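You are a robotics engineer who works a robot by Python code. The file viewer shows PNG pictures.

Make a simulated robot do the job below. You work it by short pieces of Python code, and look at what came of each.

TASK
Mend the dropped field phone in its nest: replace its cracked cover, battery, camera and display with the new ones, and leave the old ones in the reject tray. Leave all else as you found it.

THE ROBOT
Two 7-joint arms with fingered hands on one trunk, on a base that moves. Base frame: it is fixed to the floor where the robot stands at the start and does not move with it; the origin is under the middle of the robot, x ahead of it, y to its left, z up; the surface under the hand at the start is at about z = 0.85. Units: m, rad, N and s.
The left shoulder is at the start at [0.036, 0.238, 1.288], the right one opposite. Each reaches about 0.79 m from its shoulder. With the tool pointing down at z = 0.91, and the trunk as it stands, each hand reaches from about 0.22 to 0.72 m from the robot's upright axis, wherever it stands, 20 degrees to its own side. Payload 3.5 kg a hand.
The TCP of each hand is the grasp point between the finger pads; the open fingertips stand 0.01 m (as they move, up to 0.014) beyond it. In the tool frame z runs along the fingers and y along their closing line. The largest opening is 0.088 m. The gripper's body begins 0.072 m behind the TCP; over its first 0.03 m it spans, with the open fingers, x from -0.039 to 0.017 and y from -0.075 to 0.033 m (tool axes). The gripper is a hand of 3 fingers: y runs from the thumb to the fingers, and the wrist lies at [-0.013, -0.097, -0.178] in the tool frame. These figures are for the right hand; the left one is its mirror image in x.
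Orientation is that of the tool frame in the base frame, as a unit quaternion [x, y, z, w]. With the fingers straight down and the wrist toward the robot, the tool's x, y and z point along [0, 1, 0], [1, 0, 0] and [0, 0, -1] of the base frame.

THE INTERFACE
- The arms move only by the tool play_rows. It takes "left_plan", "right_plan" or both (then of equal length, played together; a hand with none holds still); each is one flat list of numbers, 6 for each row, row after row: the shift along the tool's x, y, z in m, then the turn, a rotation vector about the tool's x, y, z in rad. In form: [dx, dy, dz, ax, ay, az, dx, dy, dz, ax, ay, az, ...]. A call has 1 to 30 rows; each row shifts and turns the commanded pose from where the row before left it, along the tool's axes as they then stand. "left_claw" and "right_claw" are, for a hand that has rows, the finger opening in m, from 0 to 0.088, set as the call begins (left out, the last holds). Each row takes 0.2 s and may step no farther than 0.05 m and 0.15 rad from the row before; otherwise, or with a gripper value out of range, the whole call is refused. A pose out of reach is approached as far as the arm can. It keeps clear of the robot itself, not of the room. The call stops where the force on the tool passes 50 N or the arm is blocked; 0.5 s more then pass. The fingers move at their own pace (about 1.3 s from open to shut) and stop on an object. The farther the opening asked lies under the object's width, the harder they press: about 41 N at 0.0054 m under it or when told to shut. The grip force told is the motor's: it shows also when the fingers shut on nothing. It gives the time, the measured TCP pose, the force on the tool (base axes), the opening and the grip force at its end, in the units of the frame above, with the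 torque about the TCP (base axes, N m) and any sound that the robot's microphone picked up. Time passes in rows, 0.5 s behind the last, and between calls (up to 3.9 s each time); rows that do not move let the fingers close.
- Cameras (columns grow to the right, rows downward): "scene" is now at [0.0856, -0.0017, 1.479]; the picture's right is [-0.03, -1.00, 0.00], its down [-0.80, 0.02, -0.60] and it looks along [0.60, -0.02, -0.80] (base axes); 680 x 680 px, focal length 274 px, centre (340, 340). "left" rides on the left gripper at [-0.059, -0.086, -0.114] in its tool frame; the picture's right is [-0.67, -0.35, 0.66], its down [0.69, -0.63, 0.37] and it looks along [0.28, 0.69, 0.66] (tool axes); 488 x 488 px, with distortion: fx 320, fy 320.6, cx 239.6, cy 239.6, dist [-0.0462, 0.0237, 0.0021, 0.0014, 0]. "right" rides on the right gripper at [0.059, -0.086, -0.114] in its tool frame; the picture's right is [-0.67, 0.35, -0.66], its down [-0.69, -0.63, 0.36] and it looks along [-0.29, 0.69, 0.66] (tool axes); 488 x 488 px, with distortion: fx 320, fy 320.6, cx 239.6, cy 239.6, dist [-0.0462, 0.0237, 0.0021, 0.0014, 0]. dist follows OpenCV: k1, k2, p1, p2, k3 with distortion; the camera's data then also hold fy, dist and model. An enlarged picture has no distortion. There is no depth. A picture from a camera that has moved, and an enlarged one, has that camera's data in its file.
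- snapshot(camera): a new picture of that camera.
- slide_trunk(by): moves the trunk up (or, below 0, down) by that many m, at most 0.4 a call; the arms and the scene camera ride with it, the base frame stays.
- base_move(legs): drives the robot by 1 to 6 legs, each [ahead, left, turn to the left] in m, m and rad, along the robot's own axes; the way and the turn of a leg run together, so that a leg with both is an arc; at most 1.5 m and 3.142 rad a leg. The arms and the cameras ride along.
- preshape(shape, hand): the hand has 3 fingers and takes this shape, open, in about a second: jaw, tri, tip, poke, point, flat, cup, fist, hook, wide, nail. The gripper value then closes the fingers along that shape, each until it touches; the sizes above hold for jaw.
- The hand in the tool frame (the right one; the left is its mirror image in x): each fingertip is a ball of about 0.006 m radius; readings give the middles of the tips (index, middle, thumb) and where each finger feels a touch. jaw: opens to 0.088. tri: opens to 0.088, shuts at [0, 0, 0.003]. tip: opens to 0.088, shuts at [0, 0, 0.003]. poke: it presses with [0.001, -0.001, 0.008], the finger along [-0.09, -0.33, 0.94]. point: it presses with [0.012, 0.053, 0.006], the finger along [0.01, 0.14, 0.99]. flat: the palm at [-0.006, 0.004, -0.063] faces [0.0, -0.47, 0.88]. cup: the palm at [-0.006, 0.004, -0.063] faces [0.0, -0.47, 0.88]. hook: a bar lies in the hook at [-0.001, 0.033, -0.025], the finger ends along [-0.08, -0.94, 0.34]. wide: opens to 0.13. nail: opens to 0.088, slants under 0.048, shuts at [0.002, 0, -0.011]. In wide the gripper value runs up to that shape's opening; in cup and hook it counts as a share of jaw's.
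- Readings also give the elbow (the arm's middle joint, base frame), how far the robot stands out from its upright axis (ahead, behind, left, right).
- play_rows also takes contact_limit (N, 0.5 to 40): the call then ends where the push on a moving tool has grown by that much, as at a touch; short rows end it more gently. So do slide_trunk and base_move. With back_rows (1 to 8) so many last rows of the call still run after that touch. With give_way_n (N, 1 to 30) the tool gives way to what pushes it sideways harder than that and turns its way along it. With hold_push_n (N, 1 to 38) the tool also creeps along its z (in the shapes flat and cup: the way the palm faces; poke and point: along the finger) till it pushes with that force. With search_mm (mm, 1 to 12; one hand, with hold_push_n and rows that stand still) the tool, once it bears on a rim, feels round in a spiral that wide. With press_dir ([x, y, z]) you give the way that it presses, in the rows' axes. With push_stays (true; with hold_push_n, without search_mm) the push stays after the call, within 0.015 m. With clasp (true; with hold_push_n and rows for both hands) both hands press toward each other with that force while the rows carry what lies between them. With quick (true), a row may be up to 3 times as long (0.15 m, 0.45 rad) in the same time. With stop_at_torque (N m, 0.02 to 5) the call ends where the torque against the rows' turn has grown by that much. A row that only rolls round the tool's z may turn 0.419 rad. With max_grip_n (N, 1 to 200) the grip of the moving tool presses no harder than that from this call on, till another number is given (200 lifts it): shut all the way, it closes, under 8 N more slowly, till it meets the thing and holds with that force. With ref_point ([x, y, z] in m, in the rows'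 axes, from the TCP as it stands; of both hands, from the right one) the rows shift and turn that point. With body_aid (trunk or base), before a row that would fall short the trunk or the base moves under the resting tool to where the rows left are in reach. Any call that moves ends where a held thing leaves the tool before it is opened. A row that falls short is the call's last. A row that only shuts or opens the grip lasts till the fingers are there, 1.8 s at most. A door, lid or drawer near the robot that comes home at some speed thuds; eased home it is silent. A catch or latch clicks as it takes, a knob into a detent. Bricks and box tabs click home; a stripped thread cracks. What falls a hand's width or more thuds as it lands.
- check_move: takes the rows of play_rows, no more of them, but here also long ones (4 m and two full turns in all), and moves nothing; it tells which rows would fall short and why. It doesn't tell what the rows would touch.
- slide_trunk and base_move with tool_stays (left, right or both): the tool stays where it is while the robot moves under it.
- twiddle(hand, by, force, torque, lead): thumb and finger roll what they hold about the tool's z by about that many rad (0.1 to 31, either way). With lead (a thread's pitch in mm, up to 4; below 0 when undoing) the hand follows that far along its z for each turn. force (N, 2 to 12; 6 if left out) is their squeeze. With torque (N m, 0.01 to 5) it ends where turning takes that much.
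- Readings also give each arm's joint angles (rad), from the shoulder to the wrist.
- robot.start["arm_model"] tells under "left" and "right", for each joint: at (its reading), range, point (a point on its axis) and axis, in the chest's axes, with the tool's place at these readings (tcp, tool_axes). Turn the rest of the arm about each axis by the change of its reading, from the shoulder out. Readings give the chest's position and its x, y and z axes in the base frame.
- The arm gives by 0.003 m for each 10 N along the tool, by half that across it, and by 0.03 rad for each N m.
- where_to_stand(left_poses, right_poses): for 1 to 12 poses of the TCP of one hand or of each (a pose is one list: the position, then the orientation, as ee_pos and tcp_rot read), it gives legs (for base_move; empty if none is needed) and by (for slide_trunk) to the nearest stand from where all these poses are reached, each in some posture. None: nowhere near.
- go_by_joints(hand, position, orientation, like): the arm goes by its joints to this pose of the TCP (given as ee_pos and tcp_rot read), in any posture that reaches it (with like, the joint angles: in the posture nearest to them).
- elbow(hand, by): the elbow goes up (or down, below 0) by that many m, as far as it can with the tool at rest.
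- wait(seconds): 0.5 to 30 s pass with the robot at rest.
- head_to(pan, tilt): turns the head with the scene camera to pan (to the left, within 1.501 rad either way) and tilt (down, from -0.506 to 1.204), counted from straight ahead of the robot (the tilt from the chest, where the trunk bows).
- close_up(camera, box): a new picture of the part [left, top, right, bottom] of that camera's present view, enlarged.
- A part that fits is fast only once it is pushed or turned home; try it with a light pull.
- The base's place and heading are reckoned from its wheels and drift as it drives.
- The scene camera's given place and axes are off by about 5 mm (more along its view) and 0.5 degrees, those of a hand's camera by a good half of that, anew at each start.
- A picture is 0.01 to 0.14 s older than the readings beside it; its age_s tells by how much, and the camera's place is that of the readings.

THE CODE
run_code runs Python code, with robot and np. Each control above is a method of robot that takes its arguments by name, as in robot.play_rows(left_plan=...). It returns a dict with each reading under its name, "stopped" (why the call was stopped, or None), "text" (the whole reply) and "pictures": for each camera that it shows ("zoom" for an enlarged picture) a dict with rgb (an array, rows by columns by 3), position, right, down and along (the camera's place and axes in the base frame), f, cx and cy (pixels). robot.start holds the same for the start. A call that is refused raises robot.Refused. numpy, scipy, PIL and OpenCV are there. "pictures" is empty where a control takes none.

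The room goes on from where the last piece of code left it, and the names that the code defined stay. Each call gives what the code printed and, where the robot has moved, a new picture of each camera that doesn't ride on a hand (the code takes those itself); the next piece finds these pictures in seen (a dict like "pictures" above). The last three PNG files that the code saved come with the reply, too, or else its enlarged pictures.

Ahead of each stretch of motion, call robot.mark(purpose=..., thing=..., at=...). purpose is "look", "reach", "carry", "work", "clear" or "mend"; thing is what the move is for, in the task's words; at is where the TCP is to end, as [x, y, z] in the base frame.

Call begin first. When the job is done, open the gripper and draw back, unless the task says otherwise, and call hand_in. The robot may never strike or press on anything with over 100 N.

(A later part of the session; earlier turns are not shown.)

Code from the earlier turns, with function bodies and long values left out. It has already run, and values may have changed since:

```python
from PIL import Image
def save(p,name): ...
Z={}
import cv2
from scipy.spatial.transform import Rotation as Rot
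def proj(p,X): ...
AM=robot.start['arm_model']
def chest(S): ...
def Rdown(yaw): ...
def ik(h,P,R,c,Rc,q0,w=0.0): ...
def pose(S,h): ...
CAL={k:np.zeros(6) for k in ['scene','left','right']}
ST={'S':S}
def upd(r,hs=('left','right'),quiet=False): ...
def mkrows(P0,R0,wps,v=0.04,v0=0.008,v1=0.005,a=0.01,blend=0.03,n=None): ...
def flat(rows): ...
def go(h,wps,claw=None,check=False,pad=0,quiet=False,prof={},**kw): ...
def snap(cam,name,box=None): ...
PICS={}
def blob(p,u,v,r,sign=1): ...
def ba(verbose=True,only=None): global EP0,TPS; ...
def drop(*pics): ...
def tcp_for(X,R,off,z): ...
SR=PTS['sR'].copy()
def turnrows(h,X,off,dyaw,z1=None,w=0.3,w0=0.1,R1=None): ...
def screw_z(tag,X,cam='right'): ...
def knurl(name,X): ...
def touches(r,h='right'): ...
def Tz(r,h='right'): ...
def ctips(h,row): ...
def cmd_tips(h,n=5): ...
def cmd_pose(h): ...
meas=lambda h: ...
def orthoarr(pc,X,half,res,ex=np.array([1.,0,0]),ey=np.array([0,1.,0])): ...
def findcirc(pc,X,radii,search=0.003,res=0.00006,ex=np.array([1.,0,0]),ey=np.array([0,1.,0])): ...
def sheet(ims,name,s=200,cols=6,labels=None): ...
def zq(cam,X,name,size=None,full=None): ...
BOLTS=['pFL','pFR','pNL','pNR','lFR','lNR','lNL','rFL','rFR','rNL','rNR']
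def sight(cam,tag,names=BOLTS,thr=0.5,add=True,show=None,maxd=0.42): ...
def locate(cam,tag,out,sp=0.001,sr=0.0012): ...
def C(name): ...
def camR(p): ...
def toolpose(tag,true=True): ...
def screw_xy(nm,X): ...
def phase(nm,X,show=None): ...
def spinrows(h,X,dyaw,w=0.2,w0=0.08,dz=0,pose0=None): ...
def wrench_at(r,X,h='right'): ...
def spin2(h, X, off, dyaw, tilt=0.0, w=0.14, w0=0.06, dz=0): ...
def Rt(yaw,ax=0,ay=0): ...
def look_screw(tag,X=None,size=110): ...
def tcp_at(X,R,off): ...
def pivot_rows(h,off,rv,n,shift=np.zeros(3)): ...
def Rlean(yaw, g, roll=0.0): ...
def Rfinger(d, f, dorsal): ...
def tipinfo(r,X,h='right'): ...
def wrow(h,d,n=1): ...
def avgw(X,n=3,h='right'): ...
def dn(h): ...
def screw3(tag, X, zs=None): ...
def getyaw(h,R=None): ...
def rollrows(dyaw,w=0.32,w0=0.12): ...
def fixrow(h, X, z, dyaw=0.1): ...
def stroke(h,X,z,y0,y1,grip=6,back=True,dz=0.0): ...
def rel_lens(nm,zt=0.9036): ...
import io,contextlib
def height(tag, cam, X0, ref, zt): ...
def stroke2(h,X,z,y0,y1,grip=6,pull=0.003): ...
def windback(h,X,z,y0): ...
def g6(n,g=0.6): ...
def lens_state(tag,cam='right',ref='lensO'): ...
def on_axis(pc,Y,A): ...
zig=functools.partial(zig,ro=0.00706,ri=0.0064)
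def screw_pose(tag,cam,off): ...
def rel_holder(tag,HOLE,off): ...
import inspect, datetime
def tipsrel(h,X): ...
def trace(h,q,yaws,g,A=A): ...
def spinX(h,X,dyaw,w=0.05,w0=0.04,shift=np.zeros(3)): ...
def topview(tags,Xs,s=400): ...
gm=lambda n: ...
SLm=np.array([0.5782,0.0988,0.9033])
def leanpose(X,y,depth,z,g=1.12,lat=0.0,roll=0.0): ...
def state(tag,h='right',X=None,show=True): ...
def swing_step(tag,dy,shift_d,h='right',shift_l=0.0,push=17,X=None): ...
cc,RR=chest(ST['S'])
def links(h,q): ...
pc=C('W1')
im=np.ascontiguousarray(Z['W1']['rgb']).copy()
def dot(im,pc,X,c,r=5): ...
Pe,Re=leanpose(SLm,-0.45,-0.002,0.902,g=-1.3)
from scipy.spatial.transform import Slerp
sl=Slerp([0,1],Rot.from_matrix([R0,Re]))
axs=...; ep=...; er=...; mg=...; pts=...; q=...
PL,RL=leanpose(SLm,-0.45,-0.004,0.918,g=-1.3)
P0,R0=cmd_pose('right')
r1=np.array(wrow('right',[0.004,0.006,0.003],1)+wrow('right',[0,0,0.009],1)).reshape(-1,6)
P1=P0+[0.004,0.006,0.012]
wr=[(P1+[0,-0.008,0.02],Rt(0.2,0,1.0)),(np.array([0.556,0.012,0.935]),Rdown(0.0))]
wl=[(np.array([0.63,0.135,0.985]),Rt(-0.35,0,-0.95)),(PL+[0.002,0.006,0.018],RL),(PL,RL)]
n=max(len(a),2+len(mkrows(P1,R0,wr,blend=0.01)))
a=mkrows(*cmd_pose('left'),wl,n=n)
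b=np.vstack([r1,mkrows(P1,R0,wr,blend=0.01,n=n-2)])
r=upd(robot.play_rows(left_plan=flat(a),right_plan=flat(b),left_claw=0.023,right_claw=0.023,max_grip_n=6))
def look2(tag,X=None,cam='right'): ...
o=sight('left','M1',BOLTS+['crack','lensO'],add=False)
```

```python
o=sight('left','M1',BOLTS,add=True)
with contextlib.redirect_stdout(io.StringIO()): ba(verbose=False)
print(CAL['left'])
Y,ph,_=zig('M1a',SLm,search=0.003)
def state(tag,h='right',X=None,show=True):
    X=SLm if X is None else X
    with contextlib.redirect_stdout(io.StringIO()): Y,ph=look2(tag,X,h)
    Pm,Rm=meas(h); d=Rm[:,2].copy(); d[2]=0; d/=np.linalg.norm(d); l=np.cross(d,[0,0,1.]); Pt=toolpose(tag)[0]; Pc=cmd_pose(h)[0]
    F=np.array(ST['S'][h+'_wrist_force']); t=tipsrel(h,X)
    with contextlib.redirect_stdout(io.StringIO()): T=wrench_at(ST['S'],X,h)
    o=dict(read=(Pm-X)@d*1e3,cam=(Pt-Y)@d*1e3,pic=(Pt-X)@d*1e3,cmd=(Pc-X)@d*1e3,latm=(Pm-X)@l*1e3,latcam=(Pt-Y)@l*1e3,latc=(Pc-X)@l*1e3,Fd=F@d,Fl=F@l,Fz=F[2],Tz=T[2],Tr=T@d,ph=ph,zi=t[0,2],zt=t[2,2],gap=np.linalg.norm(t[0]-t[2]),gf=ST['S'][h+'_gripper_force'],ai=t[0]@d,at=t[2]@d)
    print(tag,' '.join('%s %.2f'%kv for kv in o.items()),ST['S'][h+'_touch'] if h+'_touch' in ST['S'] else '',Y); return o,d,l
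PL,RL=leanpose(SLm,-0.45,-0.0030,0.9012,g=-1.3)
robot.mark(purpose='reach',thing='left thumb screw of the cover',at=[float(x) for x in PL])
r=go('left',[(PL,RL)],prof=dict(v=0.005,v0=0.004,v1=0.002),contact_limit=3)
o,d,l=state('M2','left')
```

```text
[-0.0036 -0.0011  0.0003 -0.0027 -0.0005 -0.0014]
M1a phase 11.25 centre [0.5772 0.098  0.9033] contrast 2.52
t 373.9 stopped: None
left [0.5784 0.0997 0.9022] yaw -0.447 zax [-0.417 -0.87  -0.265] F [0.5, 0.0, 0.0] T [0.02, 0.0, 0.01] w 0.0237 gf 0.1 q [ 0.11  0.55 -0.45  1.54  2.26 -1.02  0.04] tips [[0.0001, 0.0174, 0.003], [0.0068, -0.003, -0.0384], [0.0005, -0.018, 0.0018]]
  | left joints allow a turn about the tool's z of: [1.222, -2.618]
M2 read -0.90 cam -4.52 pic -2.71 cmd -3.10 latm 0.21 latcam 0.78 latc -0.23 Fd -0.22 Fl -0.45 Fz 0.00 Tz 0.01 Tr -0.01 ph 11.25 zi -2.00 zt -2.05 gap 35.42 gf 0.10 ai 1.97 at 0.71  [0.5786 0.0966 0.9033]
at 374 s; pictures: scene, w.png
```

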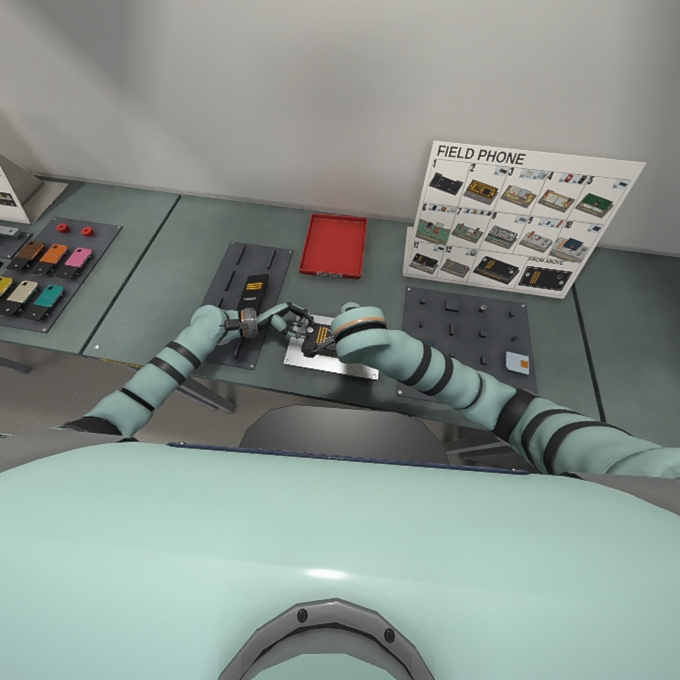

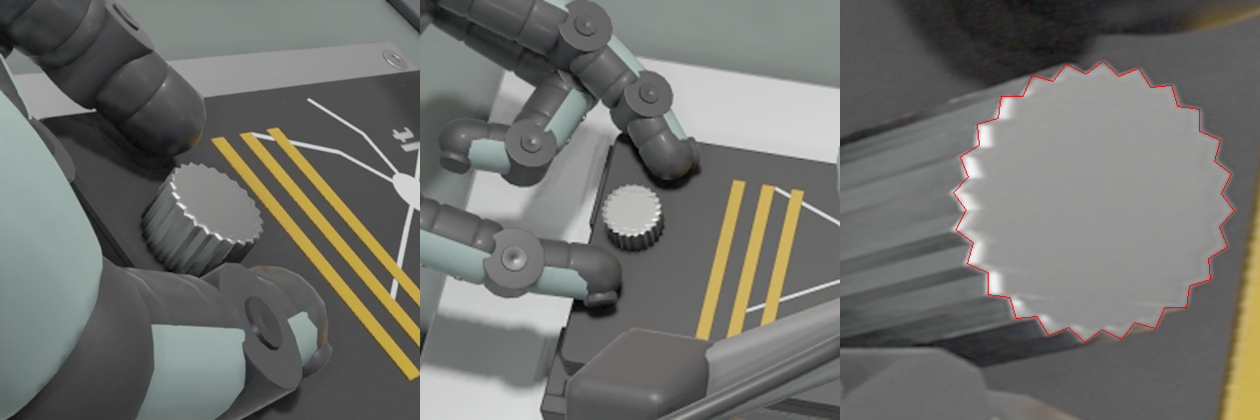

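```python
for t in ['L10s','L14s','M1as','M2s']: Ys,_,_=zig(t,SLm,search=0.003)
SLm=np.array([0.5780,0.0979,0.9033])
robot.mark(purpose='work',thing='left thumb screw of the cover',at=[0.5790,0.1000,0.8995])
r=upd(robot.play_rows(left_plan=wrow('left',[-0.0003,-0.0007,0],1)+[0.]*12,left_claw=0.0,max_grip_n=6),('left',))
o,d,l=state('M3','left')
r=upd(robot.play_rows(left_plan=wrow('left',0.0007*d+[0,0,-0.005],3)+[0.]*12,hold_push_n=13,press_dir=dn('left')),('left',))
o,d,l=state('M4','left')
```

```text
L10s phase 11.25 centre [0.5787 0.0992 0.9033] contrast 4.40
L14s phase 11.25 centre [0.5779 0.0985 0.9033] contrast 4.28
M1as phase 11.25 centre [0.5781 0.0985 0.9033] contrast 3.76
M2s phase 11.25 centre [0.5782 0.0985 0.9033] contrast 5.04
t 375.5 stopped: None
left [0.5781 0.0993 0.9017] yaw -0.446 zax [-0.416 -0.869 -0.268] F [-0.2, 0.4, -0.5] T [-0.02, 0.01, 0.02] w 0.0138 gf 5.8 q [ 0.11  0.55 -0.45  1.54  2.26 -1.02  0.04] tips [[0.0001, 0.0104, 0.0033], [0.0064, -0.0031, -0.0452], [0.0001, -0.0109, 0.0018]]
  | left_mean force: [-0.18, -0.92, -0.31]
  | left_touch: [[0.0006, 0.0078, 0.0022], -, [0.0, -0.0072, 0.0014]]
  | right_mean force: [0.23, -0.06, 0.13]
  | left joints allow a turn about the tool's z of: [1.222, -2.618]
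M3 read -1.31 cam -3.68 pic -2.08 cmd -3.22 latm 0.51 latcam 1.48 latc 0.06 Fd -0.27 Fl 0.35 Fz -0.50 Tz 0.02 Tr -0.00 ph 11.25 zi -2.60 zt -2.16 gap 21.35 gf 5.80 ai 1.84 at 0.41 [[0.0006, 0.0078, 0.0022], None, [0.0, -0.0072, 0.0014]] [0.5789 0.0957 0.9033]
t 376.8 stopped: None
left [0.58   0.1014 0.8996] yaw -0.445 zax [-0.414 -0.87  -0.266] F [-0.6, 1.5, 13.8] T [-0.05, -0.02, -0.02] w 0.0139 gf 6.2 q [ 0.11  0.54 -0.44  1.52  2.27 -1.03  0.02] tips [[-0.0008, 0.0105, 0.0027], [0.0071, -0.002, -0.0484], [-0.0022, -0.0116, 0.0019]]
  | left_mean force: [0.5, 0.36, 15.76]
  | left_touch: [[0.0003, 0.0091, 0.0057], -, [-0.0008, -0.0096, 0.0033]]
  | right_mean force: [0.09, -0.11, 0.2]
  | left joints allow a turn about the tool's z of: [1.222, -2.618]
M4 read -4.02 cam -3.16 pic -1.82 cmd -2.24 latm -0.30 latcam 0.10 latc -0.41 Fd -1.10 Fl 1.19 Fz 13.80 Tz -0.01 Tr 0.04 ph 11.25 zi -3.59 zt -2.15 gap 22.16 gf 6.20 ai -1.19 at -1.62 [[0.0003, 0.0091, 0.0057], None, [-0.0008, -0.0096, 0.0033]] [0.5786 0.0962 0.9033]
at 377 s; pictures: scene, w.png
```

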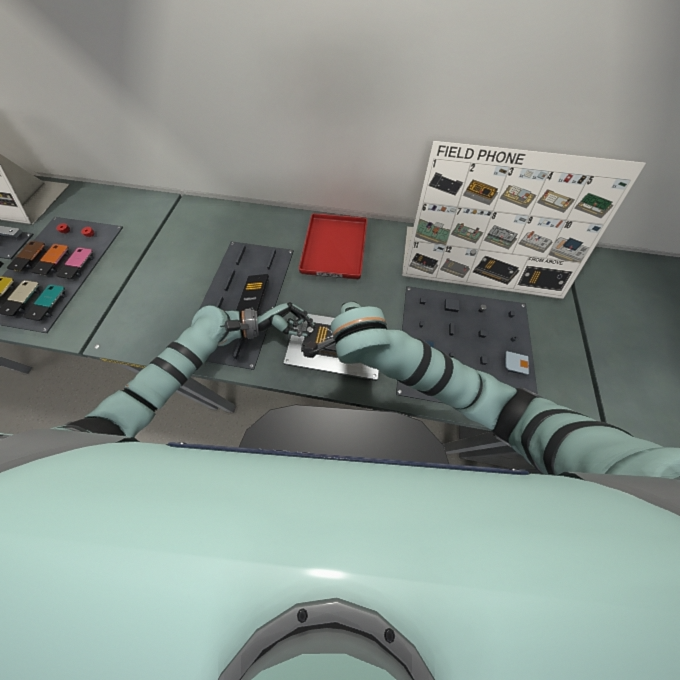

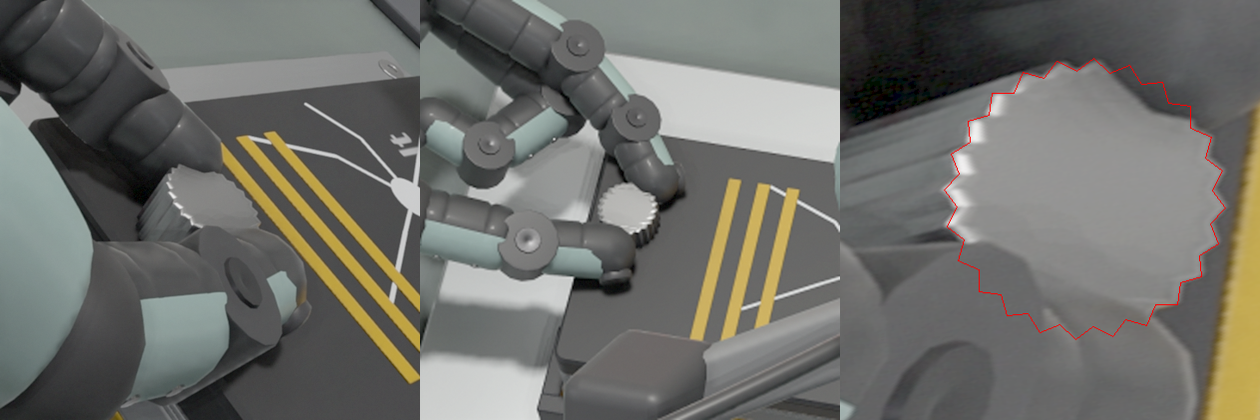

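```python
SLm=np.array([0.5785,0.0990,0.9033])
r=upd(robot.play_rows(left_plan=[0.]*18,max_grip_n=200,hold_push_n=13,press_dir=dn('left')),('left',))
o,d,l=state('M5','left')
def sceneview(tags,X,z=0.9008,half=0.02,s=500):
    ims=[]
    for t in tags:
        im,a=orthoarr(C(t),np.array([X[0],X[1],z]),half,2*half/s); im=(255*(im/255.)**0.55).astype(np.uint8).copy()
        with contextlib.redirect_stdout(io.StringIO()): Ys,ph,_=zig(t,X,search=0.003)
        c=(int(s/2-(Ys[1]-X[1])/half*s/2),int(s/2-(Ys[0]-X[0])/half*s/2)); cv2.circle(im,c,int(0.007/half*s/2),(255,0,0),1); cv2.circle(im,c,3,(255,0,0),-1)
        St=PICS[t]
        for h in ['left','right']:
            P,R=pose(St,h); T=P+np.array(St[h+'_fingertips'],float)@R.T
            for k in (0,2): cv2.circle(im,(int(s/2-(T[k,1]-X[1])/half*s/2),int(s/2-(T[k,0]-X[0])/half*s/2)),3,(0,255,0),-1)
        ims.append(im); print(t,Ys,ph)
    sheet(ims,'w2.png',s=s)
sceneview(['r46s'],SR); im0=np.array(Image.open('w2.png'))
sceneview(['L18s','M3s','M5s'],SLm); Image.fromarray(np.hstack([im0,np.array(Image.open('w2.png'))])).save('w2.png')
```

```text
t 377.6 stopped: None
left [0.5784 0.1004 0.8995] yaw -0.445 zax [-0.414 -0.87  -0.266] F [-1.3, -0.7, 12.8] T [-0.09, -0.07, 0.06] w 0.0105 gf 40.8 q [ 0.11  0.54 -0.45  1.52  2.26 -1.03  0.02] tips [[-0.0024, 0.0092, 0.0015], [0.0066, -0.0021, -0.048], [-0.0029, -0.0097, 0.0014]]
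  | left_mean force: [-0.65, -0.48, 12.11]
  | left_touch: [[-0.0014, 0.008, 0.0033], -, [-0.0023, -0.0068, 0.002]]
  | right_mean force: [0.3, 0.0, -0.17]
  | left joints allow a turn about the tool's z of: [1.222, -2.618]
M5 read -1.22 cam -2.10 pic -1.49 cmd -0.96 latm 0.69 latcam 1.69 latc -0.47 Fd 1.19 Fl 0.87 Fz 12.80 Tz 0.06 Tr 0.09 ph 11.25 zi -1.83 zt -1.43 gap 18.91 gf 40.80 ai 0.88 at 0.89 [[-0.0014, 0.008, 0.0033], None, [-0.0023, -0.0068, 0.002]] [0.5786 0.0983 0.9033]
r46s [ 0.5471 -0.0169  0.9032] 5.25
L18s [0.5788 0.0985 0.9033] 11.25
M3s [0.5787 0.0988 0.9033] 11.25
M5s [0.5788 0.0989 0.9033] 10.5
at 378 s; pictures: scene, w.png, w2.png
```

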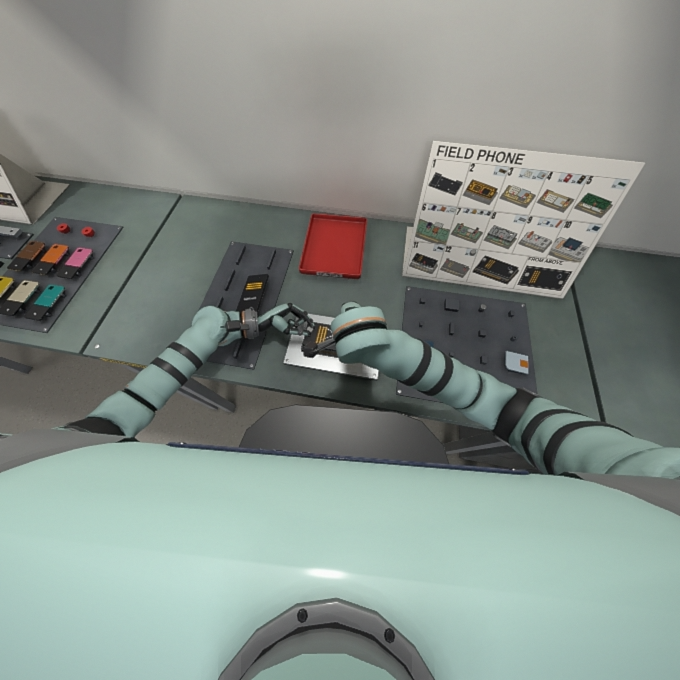

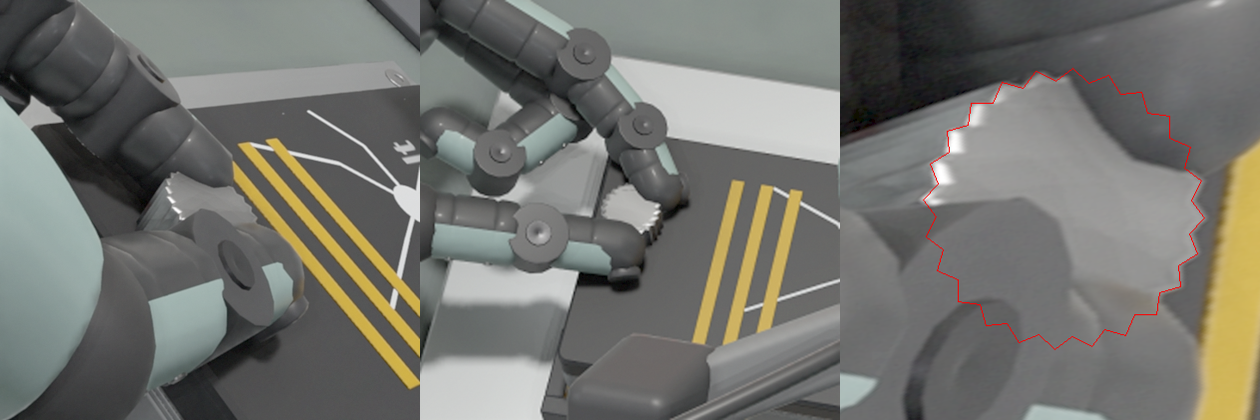

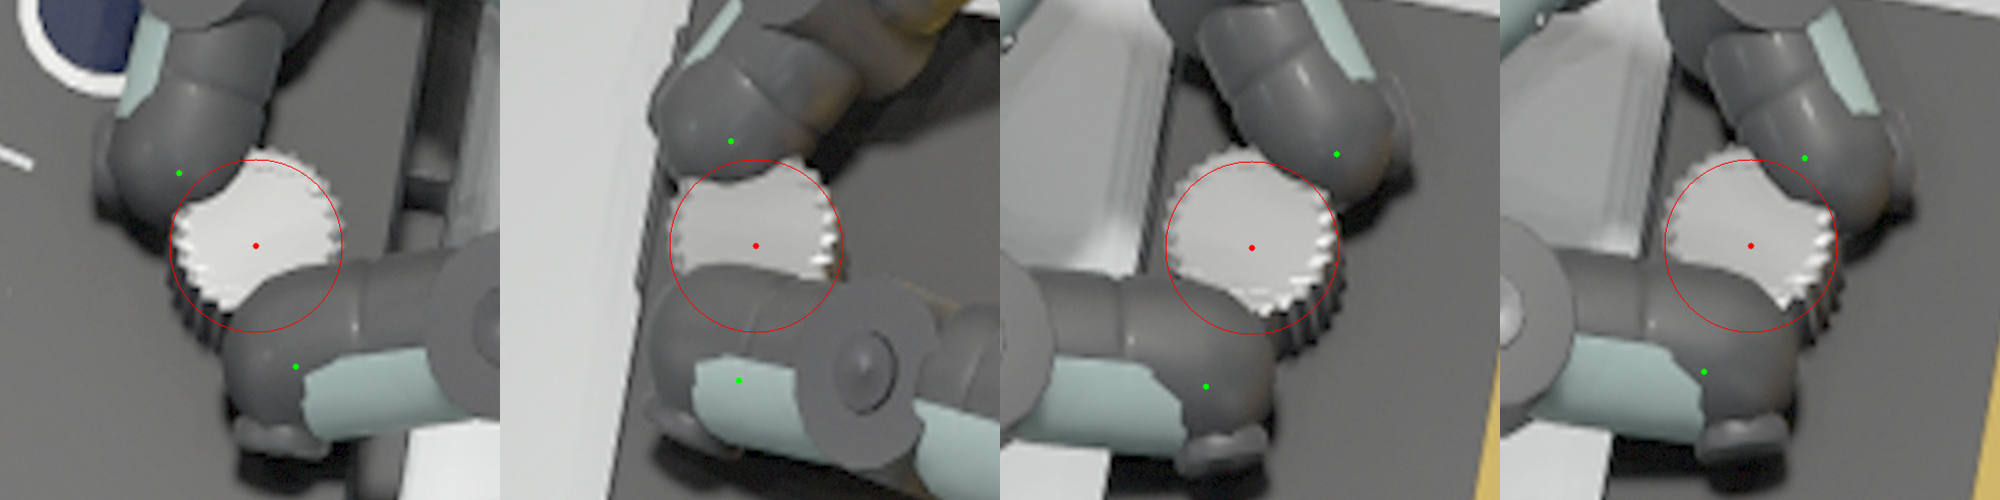

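```python
def swing_step(tag,dy,shift_d,h='left',shift_l=0.0,push=14,X=None):
    X=SLm if X is None else X
    R=cmd_pose(h)[1]; d=R[:,2].copy(); d[2]=0; d/=np.linalg.norm(d); l=np.cross(d,[0,0,1.])
    rows=spinX(h,X,dy,w=0.06,w0=0.05,shift=d*shift_d*1e-3+l*shift_l*1e-3)
    r=upd(robot.play_rows(**{h+'_plan':flat(rows)},hold_push_n=push,press_dir=dn(h)),(h,),True)
    if r['stopped']: print(r['stopped'])
    o,d,l=state(tag,h,X); return o
o=swing_step('M6',0.14,-3.3); sceneview(['M5s','M6s'],SLm)
```

```text
M6 read 0.09 cam -1.53 pic -0.91 cmd -4.32 latm 1.23 latcam 2.59 latc -0.32 Fd 5.56 Fl 3.11 Fz 13.80 Tz -0.14 Tr 0.07 ph 12.00 zi -2.26 zt -2.61 gap 18.29 gf 41.40 ai 4.13 at 1.44 [[-0.0006, 0.0094, 0.0027], None, [-0.0027, -0.0051, 0.0013]] [0.5797 0.098  0.9033]
M5s [0.5788 0.0989 0.9033] 10.5
M6s [0.579  0.0991 0.9033] 11.25
at 379 s; pictures: scene, w.png, w2.png
```

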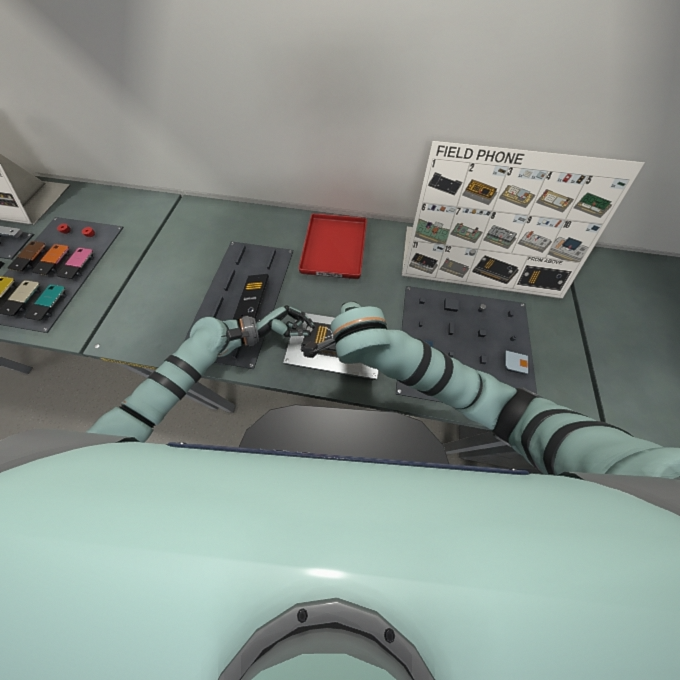

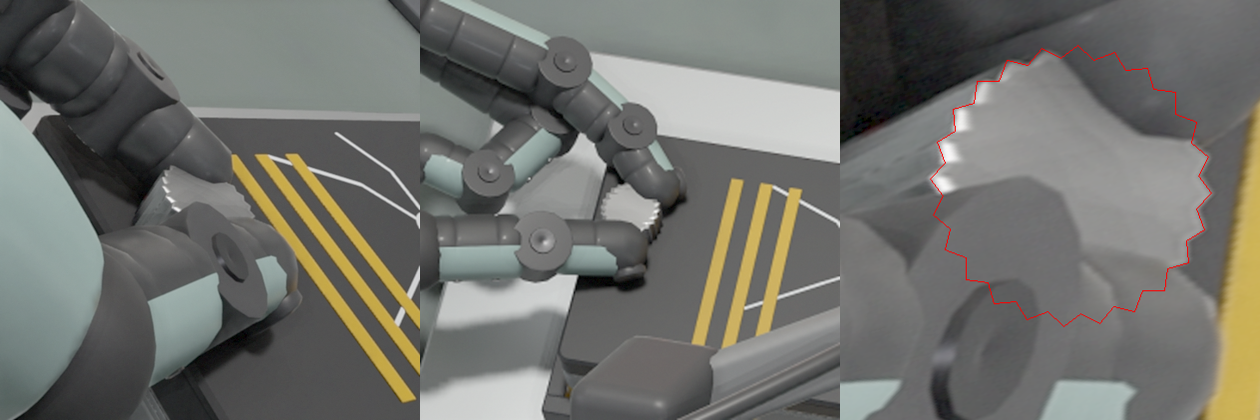

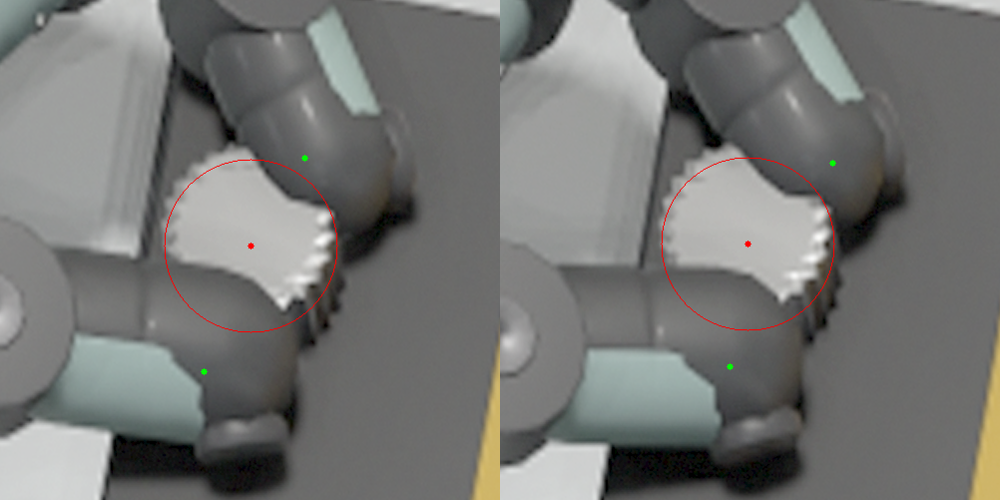

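```python
o=swing_step('M7',0.17,-1.0); sceneview(['M6s','M7s'],SLm)
```

```text
M7 read -1.65 cam -1.32 pic 0.67 cmd -5.31 latm 1.86 latcam 2.73 latc -0.57 Fd 7.13 Fl 3.80 Fz 13.20 Tz -0.14 Tr 0.02 ph 4.50 zi -2.48 zt -3.61 gap 19.45 gf 41.30 ai 1.97 at -0.30 [[-0.0015, 0.0095, 0.0034], None, [-0.0021, -0.0053, 0.0011]] [0.5788 0.097  0.9033]
M6s [0.579  0.0991 0.9033] 11.25
M7s [0.5788 0.0991 0.9033] 3.75
at 380 s; pictures: scene, w.png, w2.png
```

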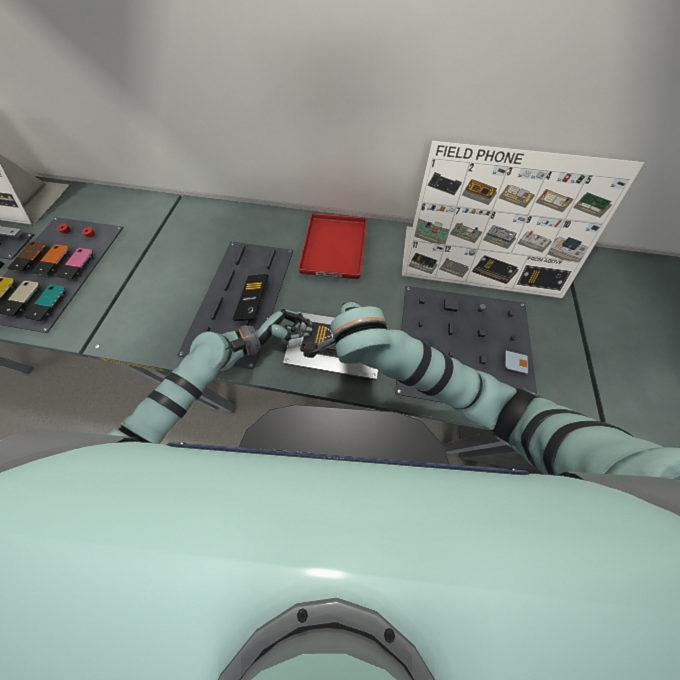

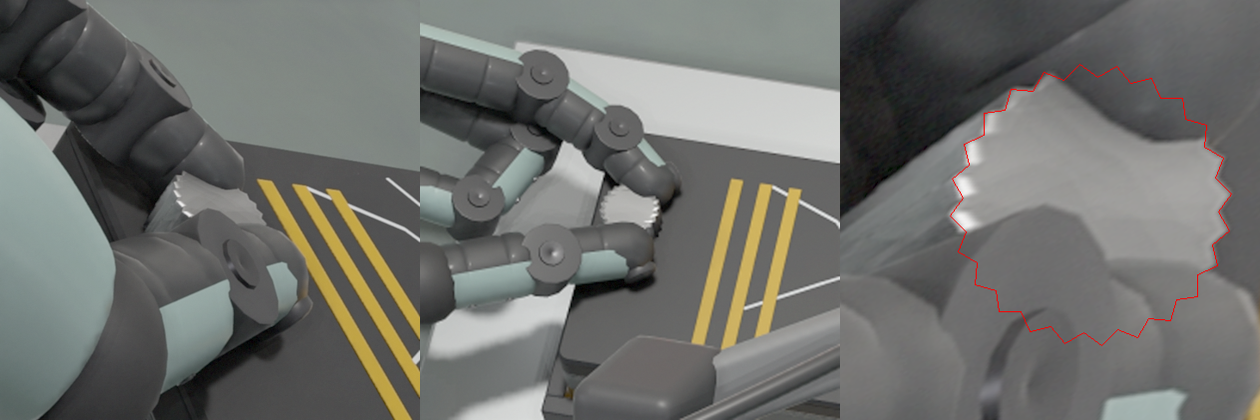

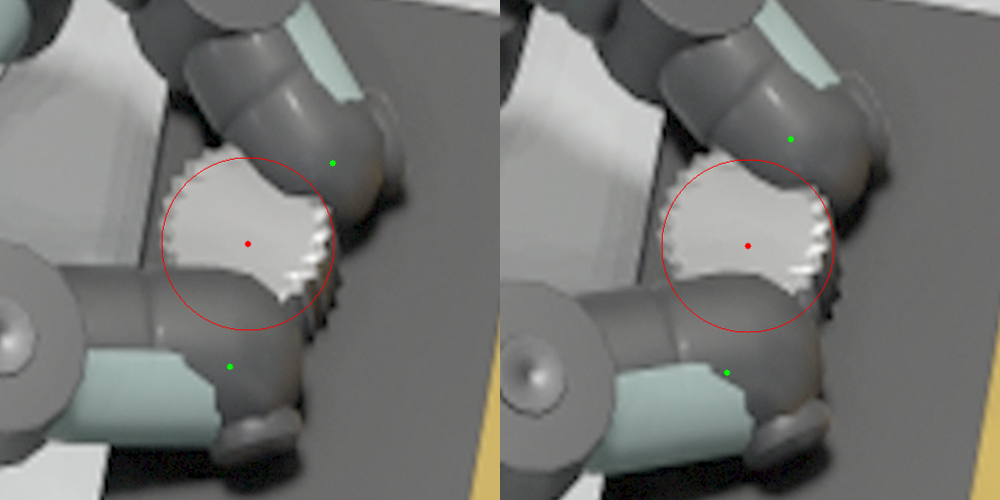

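```python
print(robot.check_move(left_plan=flat(spinX('left',SLm,0.7,w=0.07)))['text'])
o=swing_step('M8',0.25,-0.3); 
if -3.5<o['cam']<0.5 and o['gap']>17: o=swing_step('M9',0.25,0.0); sceneview(['M8s','M9s'],SLm)
else: sceneview(['M7s','M8s'],SLm)
```

```text
every row is in reach
left fingertips at the last pose, as now bent (base frame): [[0.587, 0.106, 0.896], [0.548, 0.145, 0.902], [0.57, 0.098, 0.897]]
M8 read 0.40 cam -0.40 pic -0.03 cmd -5.57 latm 0.95 latcam 2.13 latc -0.41 Fd 7.96 Fl 2.74 Fz 11.40 Tz -0.09 Tr 0.09 ph 6.00 zi -2.00 zt -1.98 gap 18.62 gf 40.80 ai 4.01 at 1.85 [[-0.0007, 0.0091, 0.0032], None, [-0.0019, -0.0048, 0.0016]] [0.5787 0.0987 0.9033]
M9 read -0.58 cam -0.29 pic 0.38 cmd -5.36 latm 2.13 latcam 2.16 latc -0.65 Fd 9.55 Fl 3.01 Fz 12.50 Tz -0.03 Tr 0.10 ph 5.25 zi -2.11 zt -1.13 gap 18.32 gf 40.90 ai 3.04 at 0.40 [[-0.0003, 0.009, 0.0033], None, [-0.0027, -0.0052, 0.0009]] [0.5798 0.0988 0.9033]
M8s [0.5788 0.0991 0.9033] 5.25
M9s [0.5787 0.0994 0.9033] 4.5
at 382 s; pictures: scene, w.png, w2.png
```

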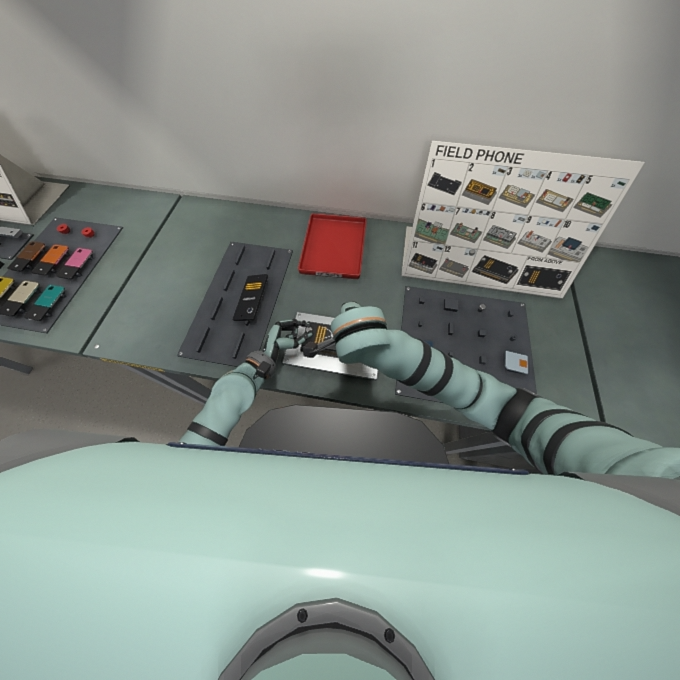

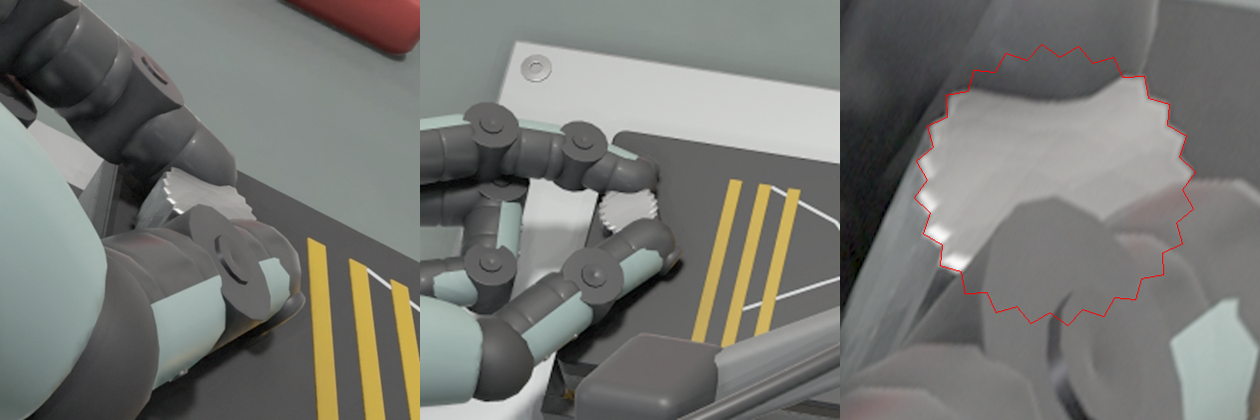

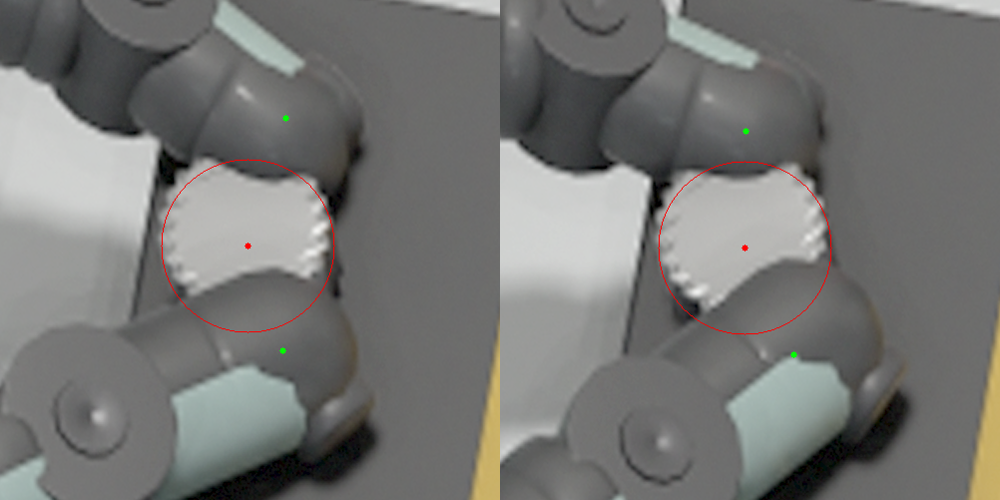

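```python
rows=spinX('left',SLm,0.14,w=0.07,w0=0.06,shift=0.002*np.array([0.36,-0.93,0]))
r=upd(robot.play_rows(left_plan=flat(rows),hold_push_n=12,press_dir=dn('left')),('left',),True)
o,d,l=state('M10','left')
SLm=np.array([0.5785,0.0990,0.9033])
P0,R0=cmd_pose('right')
for y0,y1 in [(0,3.8),(0.0,4.6)]:
    rows=mkrows(P0,R0,[(np.array([0.5785,0.099,0.906]),Rdown(y0))]); rows=np.vstack([rows,rollrows(y1-y0)])
    print(y0,y1,len(rows),robot.check_move(right_plan=flat(rows))['text'][:600])
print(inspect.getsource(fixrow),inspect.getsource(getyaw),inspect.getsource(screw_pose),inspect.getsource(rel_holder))
```

```text
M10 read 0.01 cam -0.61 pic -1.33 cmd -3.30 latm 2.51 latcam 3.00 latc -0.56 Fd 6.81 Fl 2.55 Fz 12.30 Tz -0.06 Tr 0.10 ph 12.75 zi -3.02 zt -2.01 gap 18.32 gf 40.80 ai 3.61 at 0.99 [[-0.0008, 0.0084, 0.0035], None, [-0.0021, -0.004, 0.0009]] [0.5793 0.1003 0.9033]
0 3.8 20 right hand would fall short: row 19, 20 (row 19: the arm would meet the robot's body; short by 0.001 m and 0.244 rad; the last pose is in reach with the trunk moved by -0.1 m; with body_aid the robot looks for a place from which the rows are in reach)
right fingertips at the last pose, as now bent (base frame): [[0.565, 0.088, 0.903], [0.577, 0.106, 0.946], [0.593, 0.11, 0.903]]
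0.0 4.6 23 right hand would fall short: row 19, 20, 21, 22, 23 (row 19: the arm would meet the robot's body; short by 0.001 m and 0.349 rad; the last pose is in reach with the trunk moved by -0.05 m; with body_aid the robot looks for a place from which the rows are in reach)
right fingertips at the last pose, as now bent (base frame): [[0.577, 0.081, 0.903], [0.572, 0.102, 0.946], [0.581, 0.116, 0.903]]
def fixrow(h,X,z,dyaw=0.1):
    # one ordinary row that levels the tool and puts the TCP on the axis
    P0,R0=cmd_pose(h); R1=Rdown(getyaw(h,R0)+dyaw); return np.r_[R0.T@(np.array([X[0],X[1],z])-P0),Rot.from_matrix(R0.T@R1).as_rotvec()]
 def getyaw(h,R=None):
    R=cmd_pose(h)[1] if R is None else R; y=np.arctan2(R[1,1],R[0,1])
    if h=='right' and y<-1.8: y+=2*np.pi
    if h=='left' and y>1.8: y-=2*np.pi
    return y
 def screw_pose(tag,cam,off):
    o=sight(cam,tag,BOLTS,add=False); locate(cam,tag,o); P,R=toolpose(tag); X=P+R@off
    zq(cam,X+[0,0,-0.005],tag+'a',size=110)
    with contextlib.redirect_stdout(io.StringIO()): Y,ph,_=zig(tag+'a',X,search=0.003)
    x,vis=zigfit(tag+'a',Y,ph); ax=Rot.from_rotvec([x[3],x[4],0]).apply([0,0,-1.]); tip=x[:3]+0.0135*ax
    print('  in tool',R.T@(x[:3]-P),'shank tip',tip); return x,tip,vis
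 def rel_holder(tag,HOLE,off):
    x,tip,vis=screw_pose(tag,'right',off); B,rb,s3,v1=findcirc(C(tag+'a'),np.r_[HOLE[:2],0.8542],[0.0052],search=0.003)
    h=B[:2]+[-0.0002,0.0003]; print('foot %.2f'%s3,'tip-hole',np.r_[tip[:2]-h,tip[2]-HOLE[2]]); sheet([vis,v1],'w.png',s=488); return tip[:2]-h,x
at 383 s; pictures: scene, w.png
```

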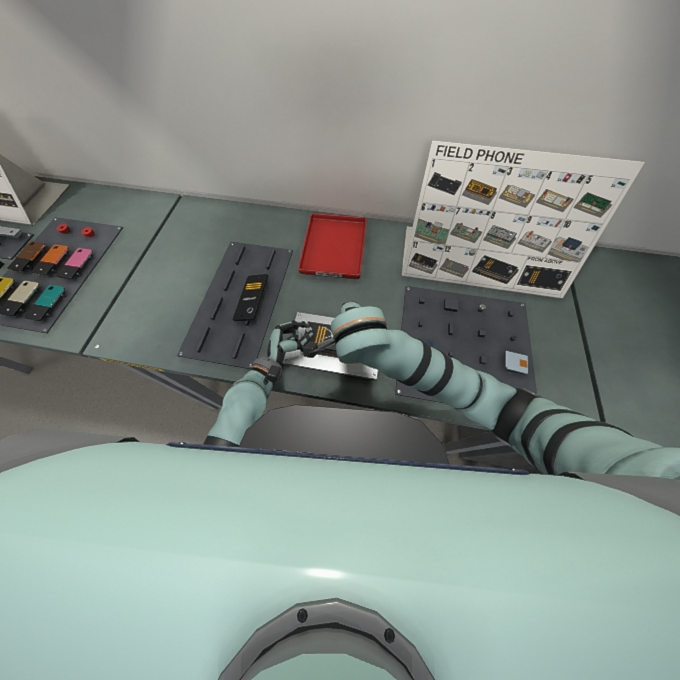

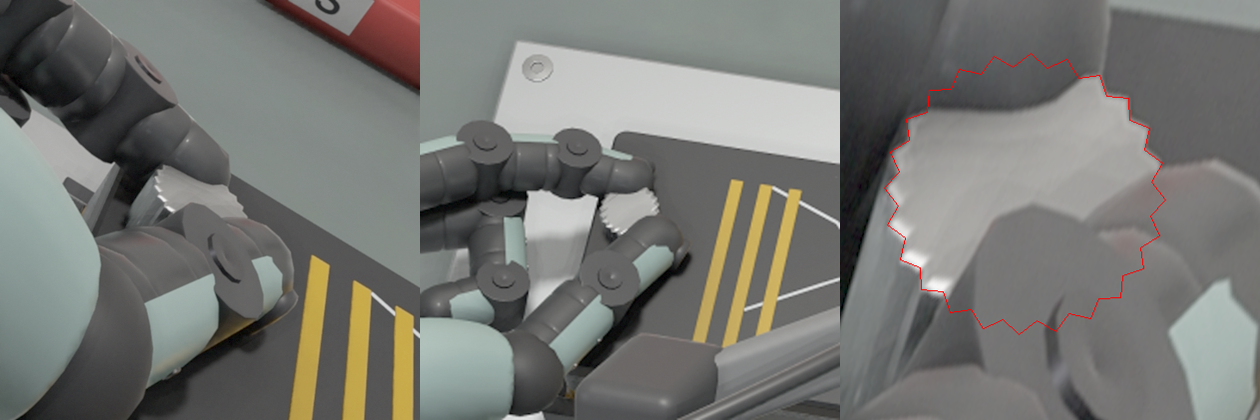

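```python
P0,R0=cmd_pose('left'); d=R0[:,2].copy(); d[2]=0; d/=np.linalg.norm(d)
Pm=meas('left')[0]; P1=np.r_[Pm[:2],0.903]
l1=np.r_[R0.T@(P1-P0),0,0,0].reshape(1,6)
wl=[(P1+[0,0,0.012]-0.004*d,R0),(np.array([0.575,0.19,0.965]),Rt(0.2,0,-0.8)),(np.array([0.60,0.30,0.985]),Rdown(-0.166))]
a=np.vstack([l1,np.zeros((1,6)),mkrows(P1,R0,wl,blend=0.01)]); n=len(a)
Pr=np.array([0.5785,0.099,0.914]); wr=[(np.array([0.575,0.085,0.932]),Rdown(-0.2)),(Pr,Rdown(-0.3))]
b=mkrows(*cmd_pose('right'),wr,blend=0.015); b=np.vstack([np.zeros((n-len(b),6)),b])
print(n,len(b),robot.check_move(left_plan=flat(a),right_plan=flat(b))['text'])
robot.mark(purpose='reach',thing='left thumb screw of the cover',at=[float(x) for x in Pr])
r=upd(robot.play_rows(left_plan=flat(a),right_plan=flat(b),left_claw=0.024,max_grip_n=6))
Y,ph=look2('N1',SLm,'right'); topview(['L14','N1'],[[0.5794,0.099,0.9033],Y])
for y1 in [3.0,3.3,3.6]:
    rows=np.vstack([fixrow('right',SLm,0.906,0.0),rollrows(y1+0.3)]); print(y1,robot.check_move(right_plan=flat(rows))['text'][:200])
```

```text
18 18 every row is in reach
left fingertips at the last pose, as now bent (base frame): [[0.61, 0.296, 0.982], [0.599, 0.307, 1.035], [0.592, 0.298, 0.984]]
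right fingertips at the last pose, as now bent (base frame): [[0.596, 0.093, 0.911], [0.574, 0.093, 0.954], [0.562, 0.104, 0.911]]
t 387.4 stopped: None
left [0.6009 0.2994 0.9835] yaw -0.169 zax [-0.004  0.002 -1.   ] F [0.1, -0.7, 0.5] T [0.0, 0.01, -0.01] w 0.0255 gf 0.1 q [-0.01  0.79 -0.09  2.33  1.1  -1.7   0.99] tips [[0.0001, 0.0183, 0.0028], [0.0071, -0.0028, -0.0387], [0.0004, -0.0185, 0.0027]]
right [0.5779 0.0995 0.9126] yaw -0.298 zax [-0.004 -0.001 -1.   ] F [0.5, -0.3, 0.7] T [0.02, -0.01, -0.01] w 0.0226 gf 0.1 q [ 0.61 -0.09 -1.08  1.6   0.67 -2.32  2.27] tips [[0.0001, 0.018, 0.0029], [-0.0069, -0.0028, -0.0394], [0.0001, -0.017, 0.0033]]
  | left joints allow a turn about the tool's z of: [5.061, -1.396]
  | right joints allow a turn about the tool's z of: [0.0, -3.84]
N1 phase 12.75 centre [0.5785 0.0984 0.9033] contrast 5.60
3.0 every row is in reach
right fingertips at the last pose, as now bent (base frame): [[0.561, 0.102, 0.903], [0.582, 0.106, 0.946], [0.596, 0.097, 0.903]]
3.3 every row is in reach
right fingertips at the last pose, as now bent (base frame): [[0.561, 0.096, 0.903], [0.58, 0.107, 0.946], [0.596, 0.102, 0.903]]
3.6 right hand would fall short: row 15 (row 15: the arm would meet the robot's body; short by 0.001 m and 0.157 rad; the last pose is in reach with the trunk moved by -0.1 m; with body_aid the robot look
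at 387 s; pictures: scene, w.png, w2.png
```

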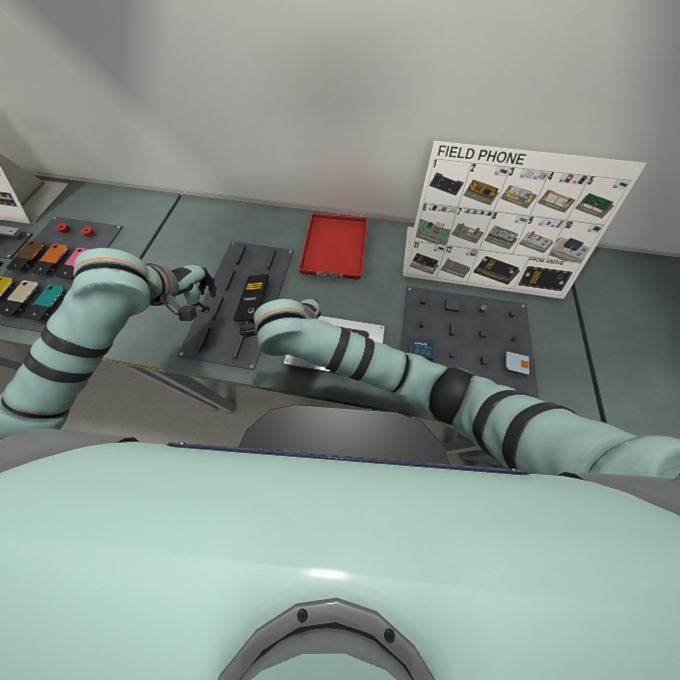

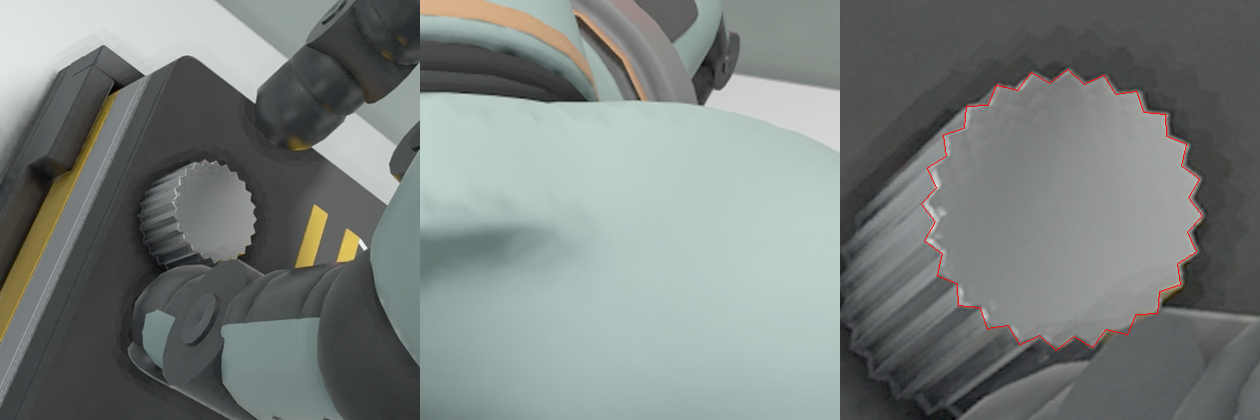

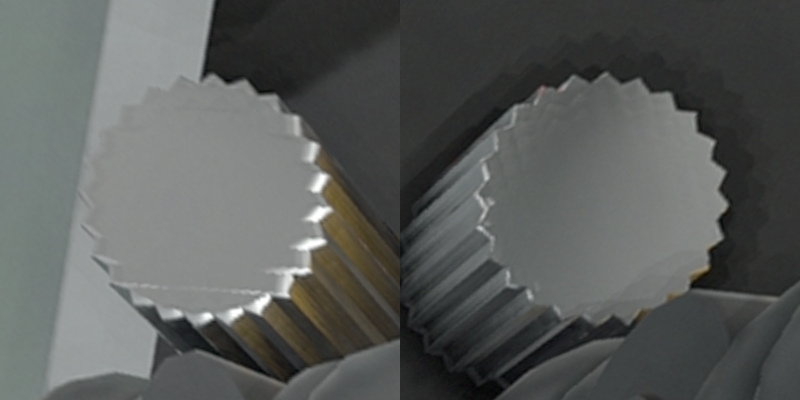

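```python
XL=np.array([0.5785,0.0988])
robot.mark(purpose='work',thing='left thumb screw of the cover',at=[0.5785,0.0988,0.9058])
go('right',[(np.r_[XL,0.9060],Rdown(-0.3))],prof=dict(v=0.004,v0=0.004,v1=0.002),quiet=True)
stroke('right',XL,0.9058,-0.3,3.3)
Y,ph=look2('N2',SLm+[0,0,0.0004],'right')
stroke('right',XL,0.9058,-0.3,3.3)
Y,ph=look2('N3',SLm+[0,0,0.0008],'right')
```

```text
grip [0.0, 0.0103, 0.004] [0.0002, -0.0113, 0.0022] 6.1 None
 turned [0.0006, 0.0047, 0.0021] [-0.0017, -0.0055, 0.0015] 6.4 F [-0.2, 2.7, 3.4] T [0.05, 0.01, 0.0] stopped in row 14 (right hand): the held thing left the tool; the commanded pose is now the measured one [0.5753, 0.1052, 0.9106]
N2 phase 0.0 centre [0.5779 0.1018 0.9037] contrast 3.83
 grip [-0.0002, 0.0096, 0.0038] [-0.0002, -0.0136, 0.0027] 6.1 None
 turned [0.0013, 0.0101, 0.0024] [0.0011, -0.012, 0.0017] 5.6 F [-1.9, -0.7, -0.4] T [-0.02, 0.02, 0.0] None [0.5779, 0.0999, 0.9062]
N3 phase 8.25 centre [0.5795 0.0991 0.9041] contrast 5.60
at 407 s; pictures: scene, w.png
```

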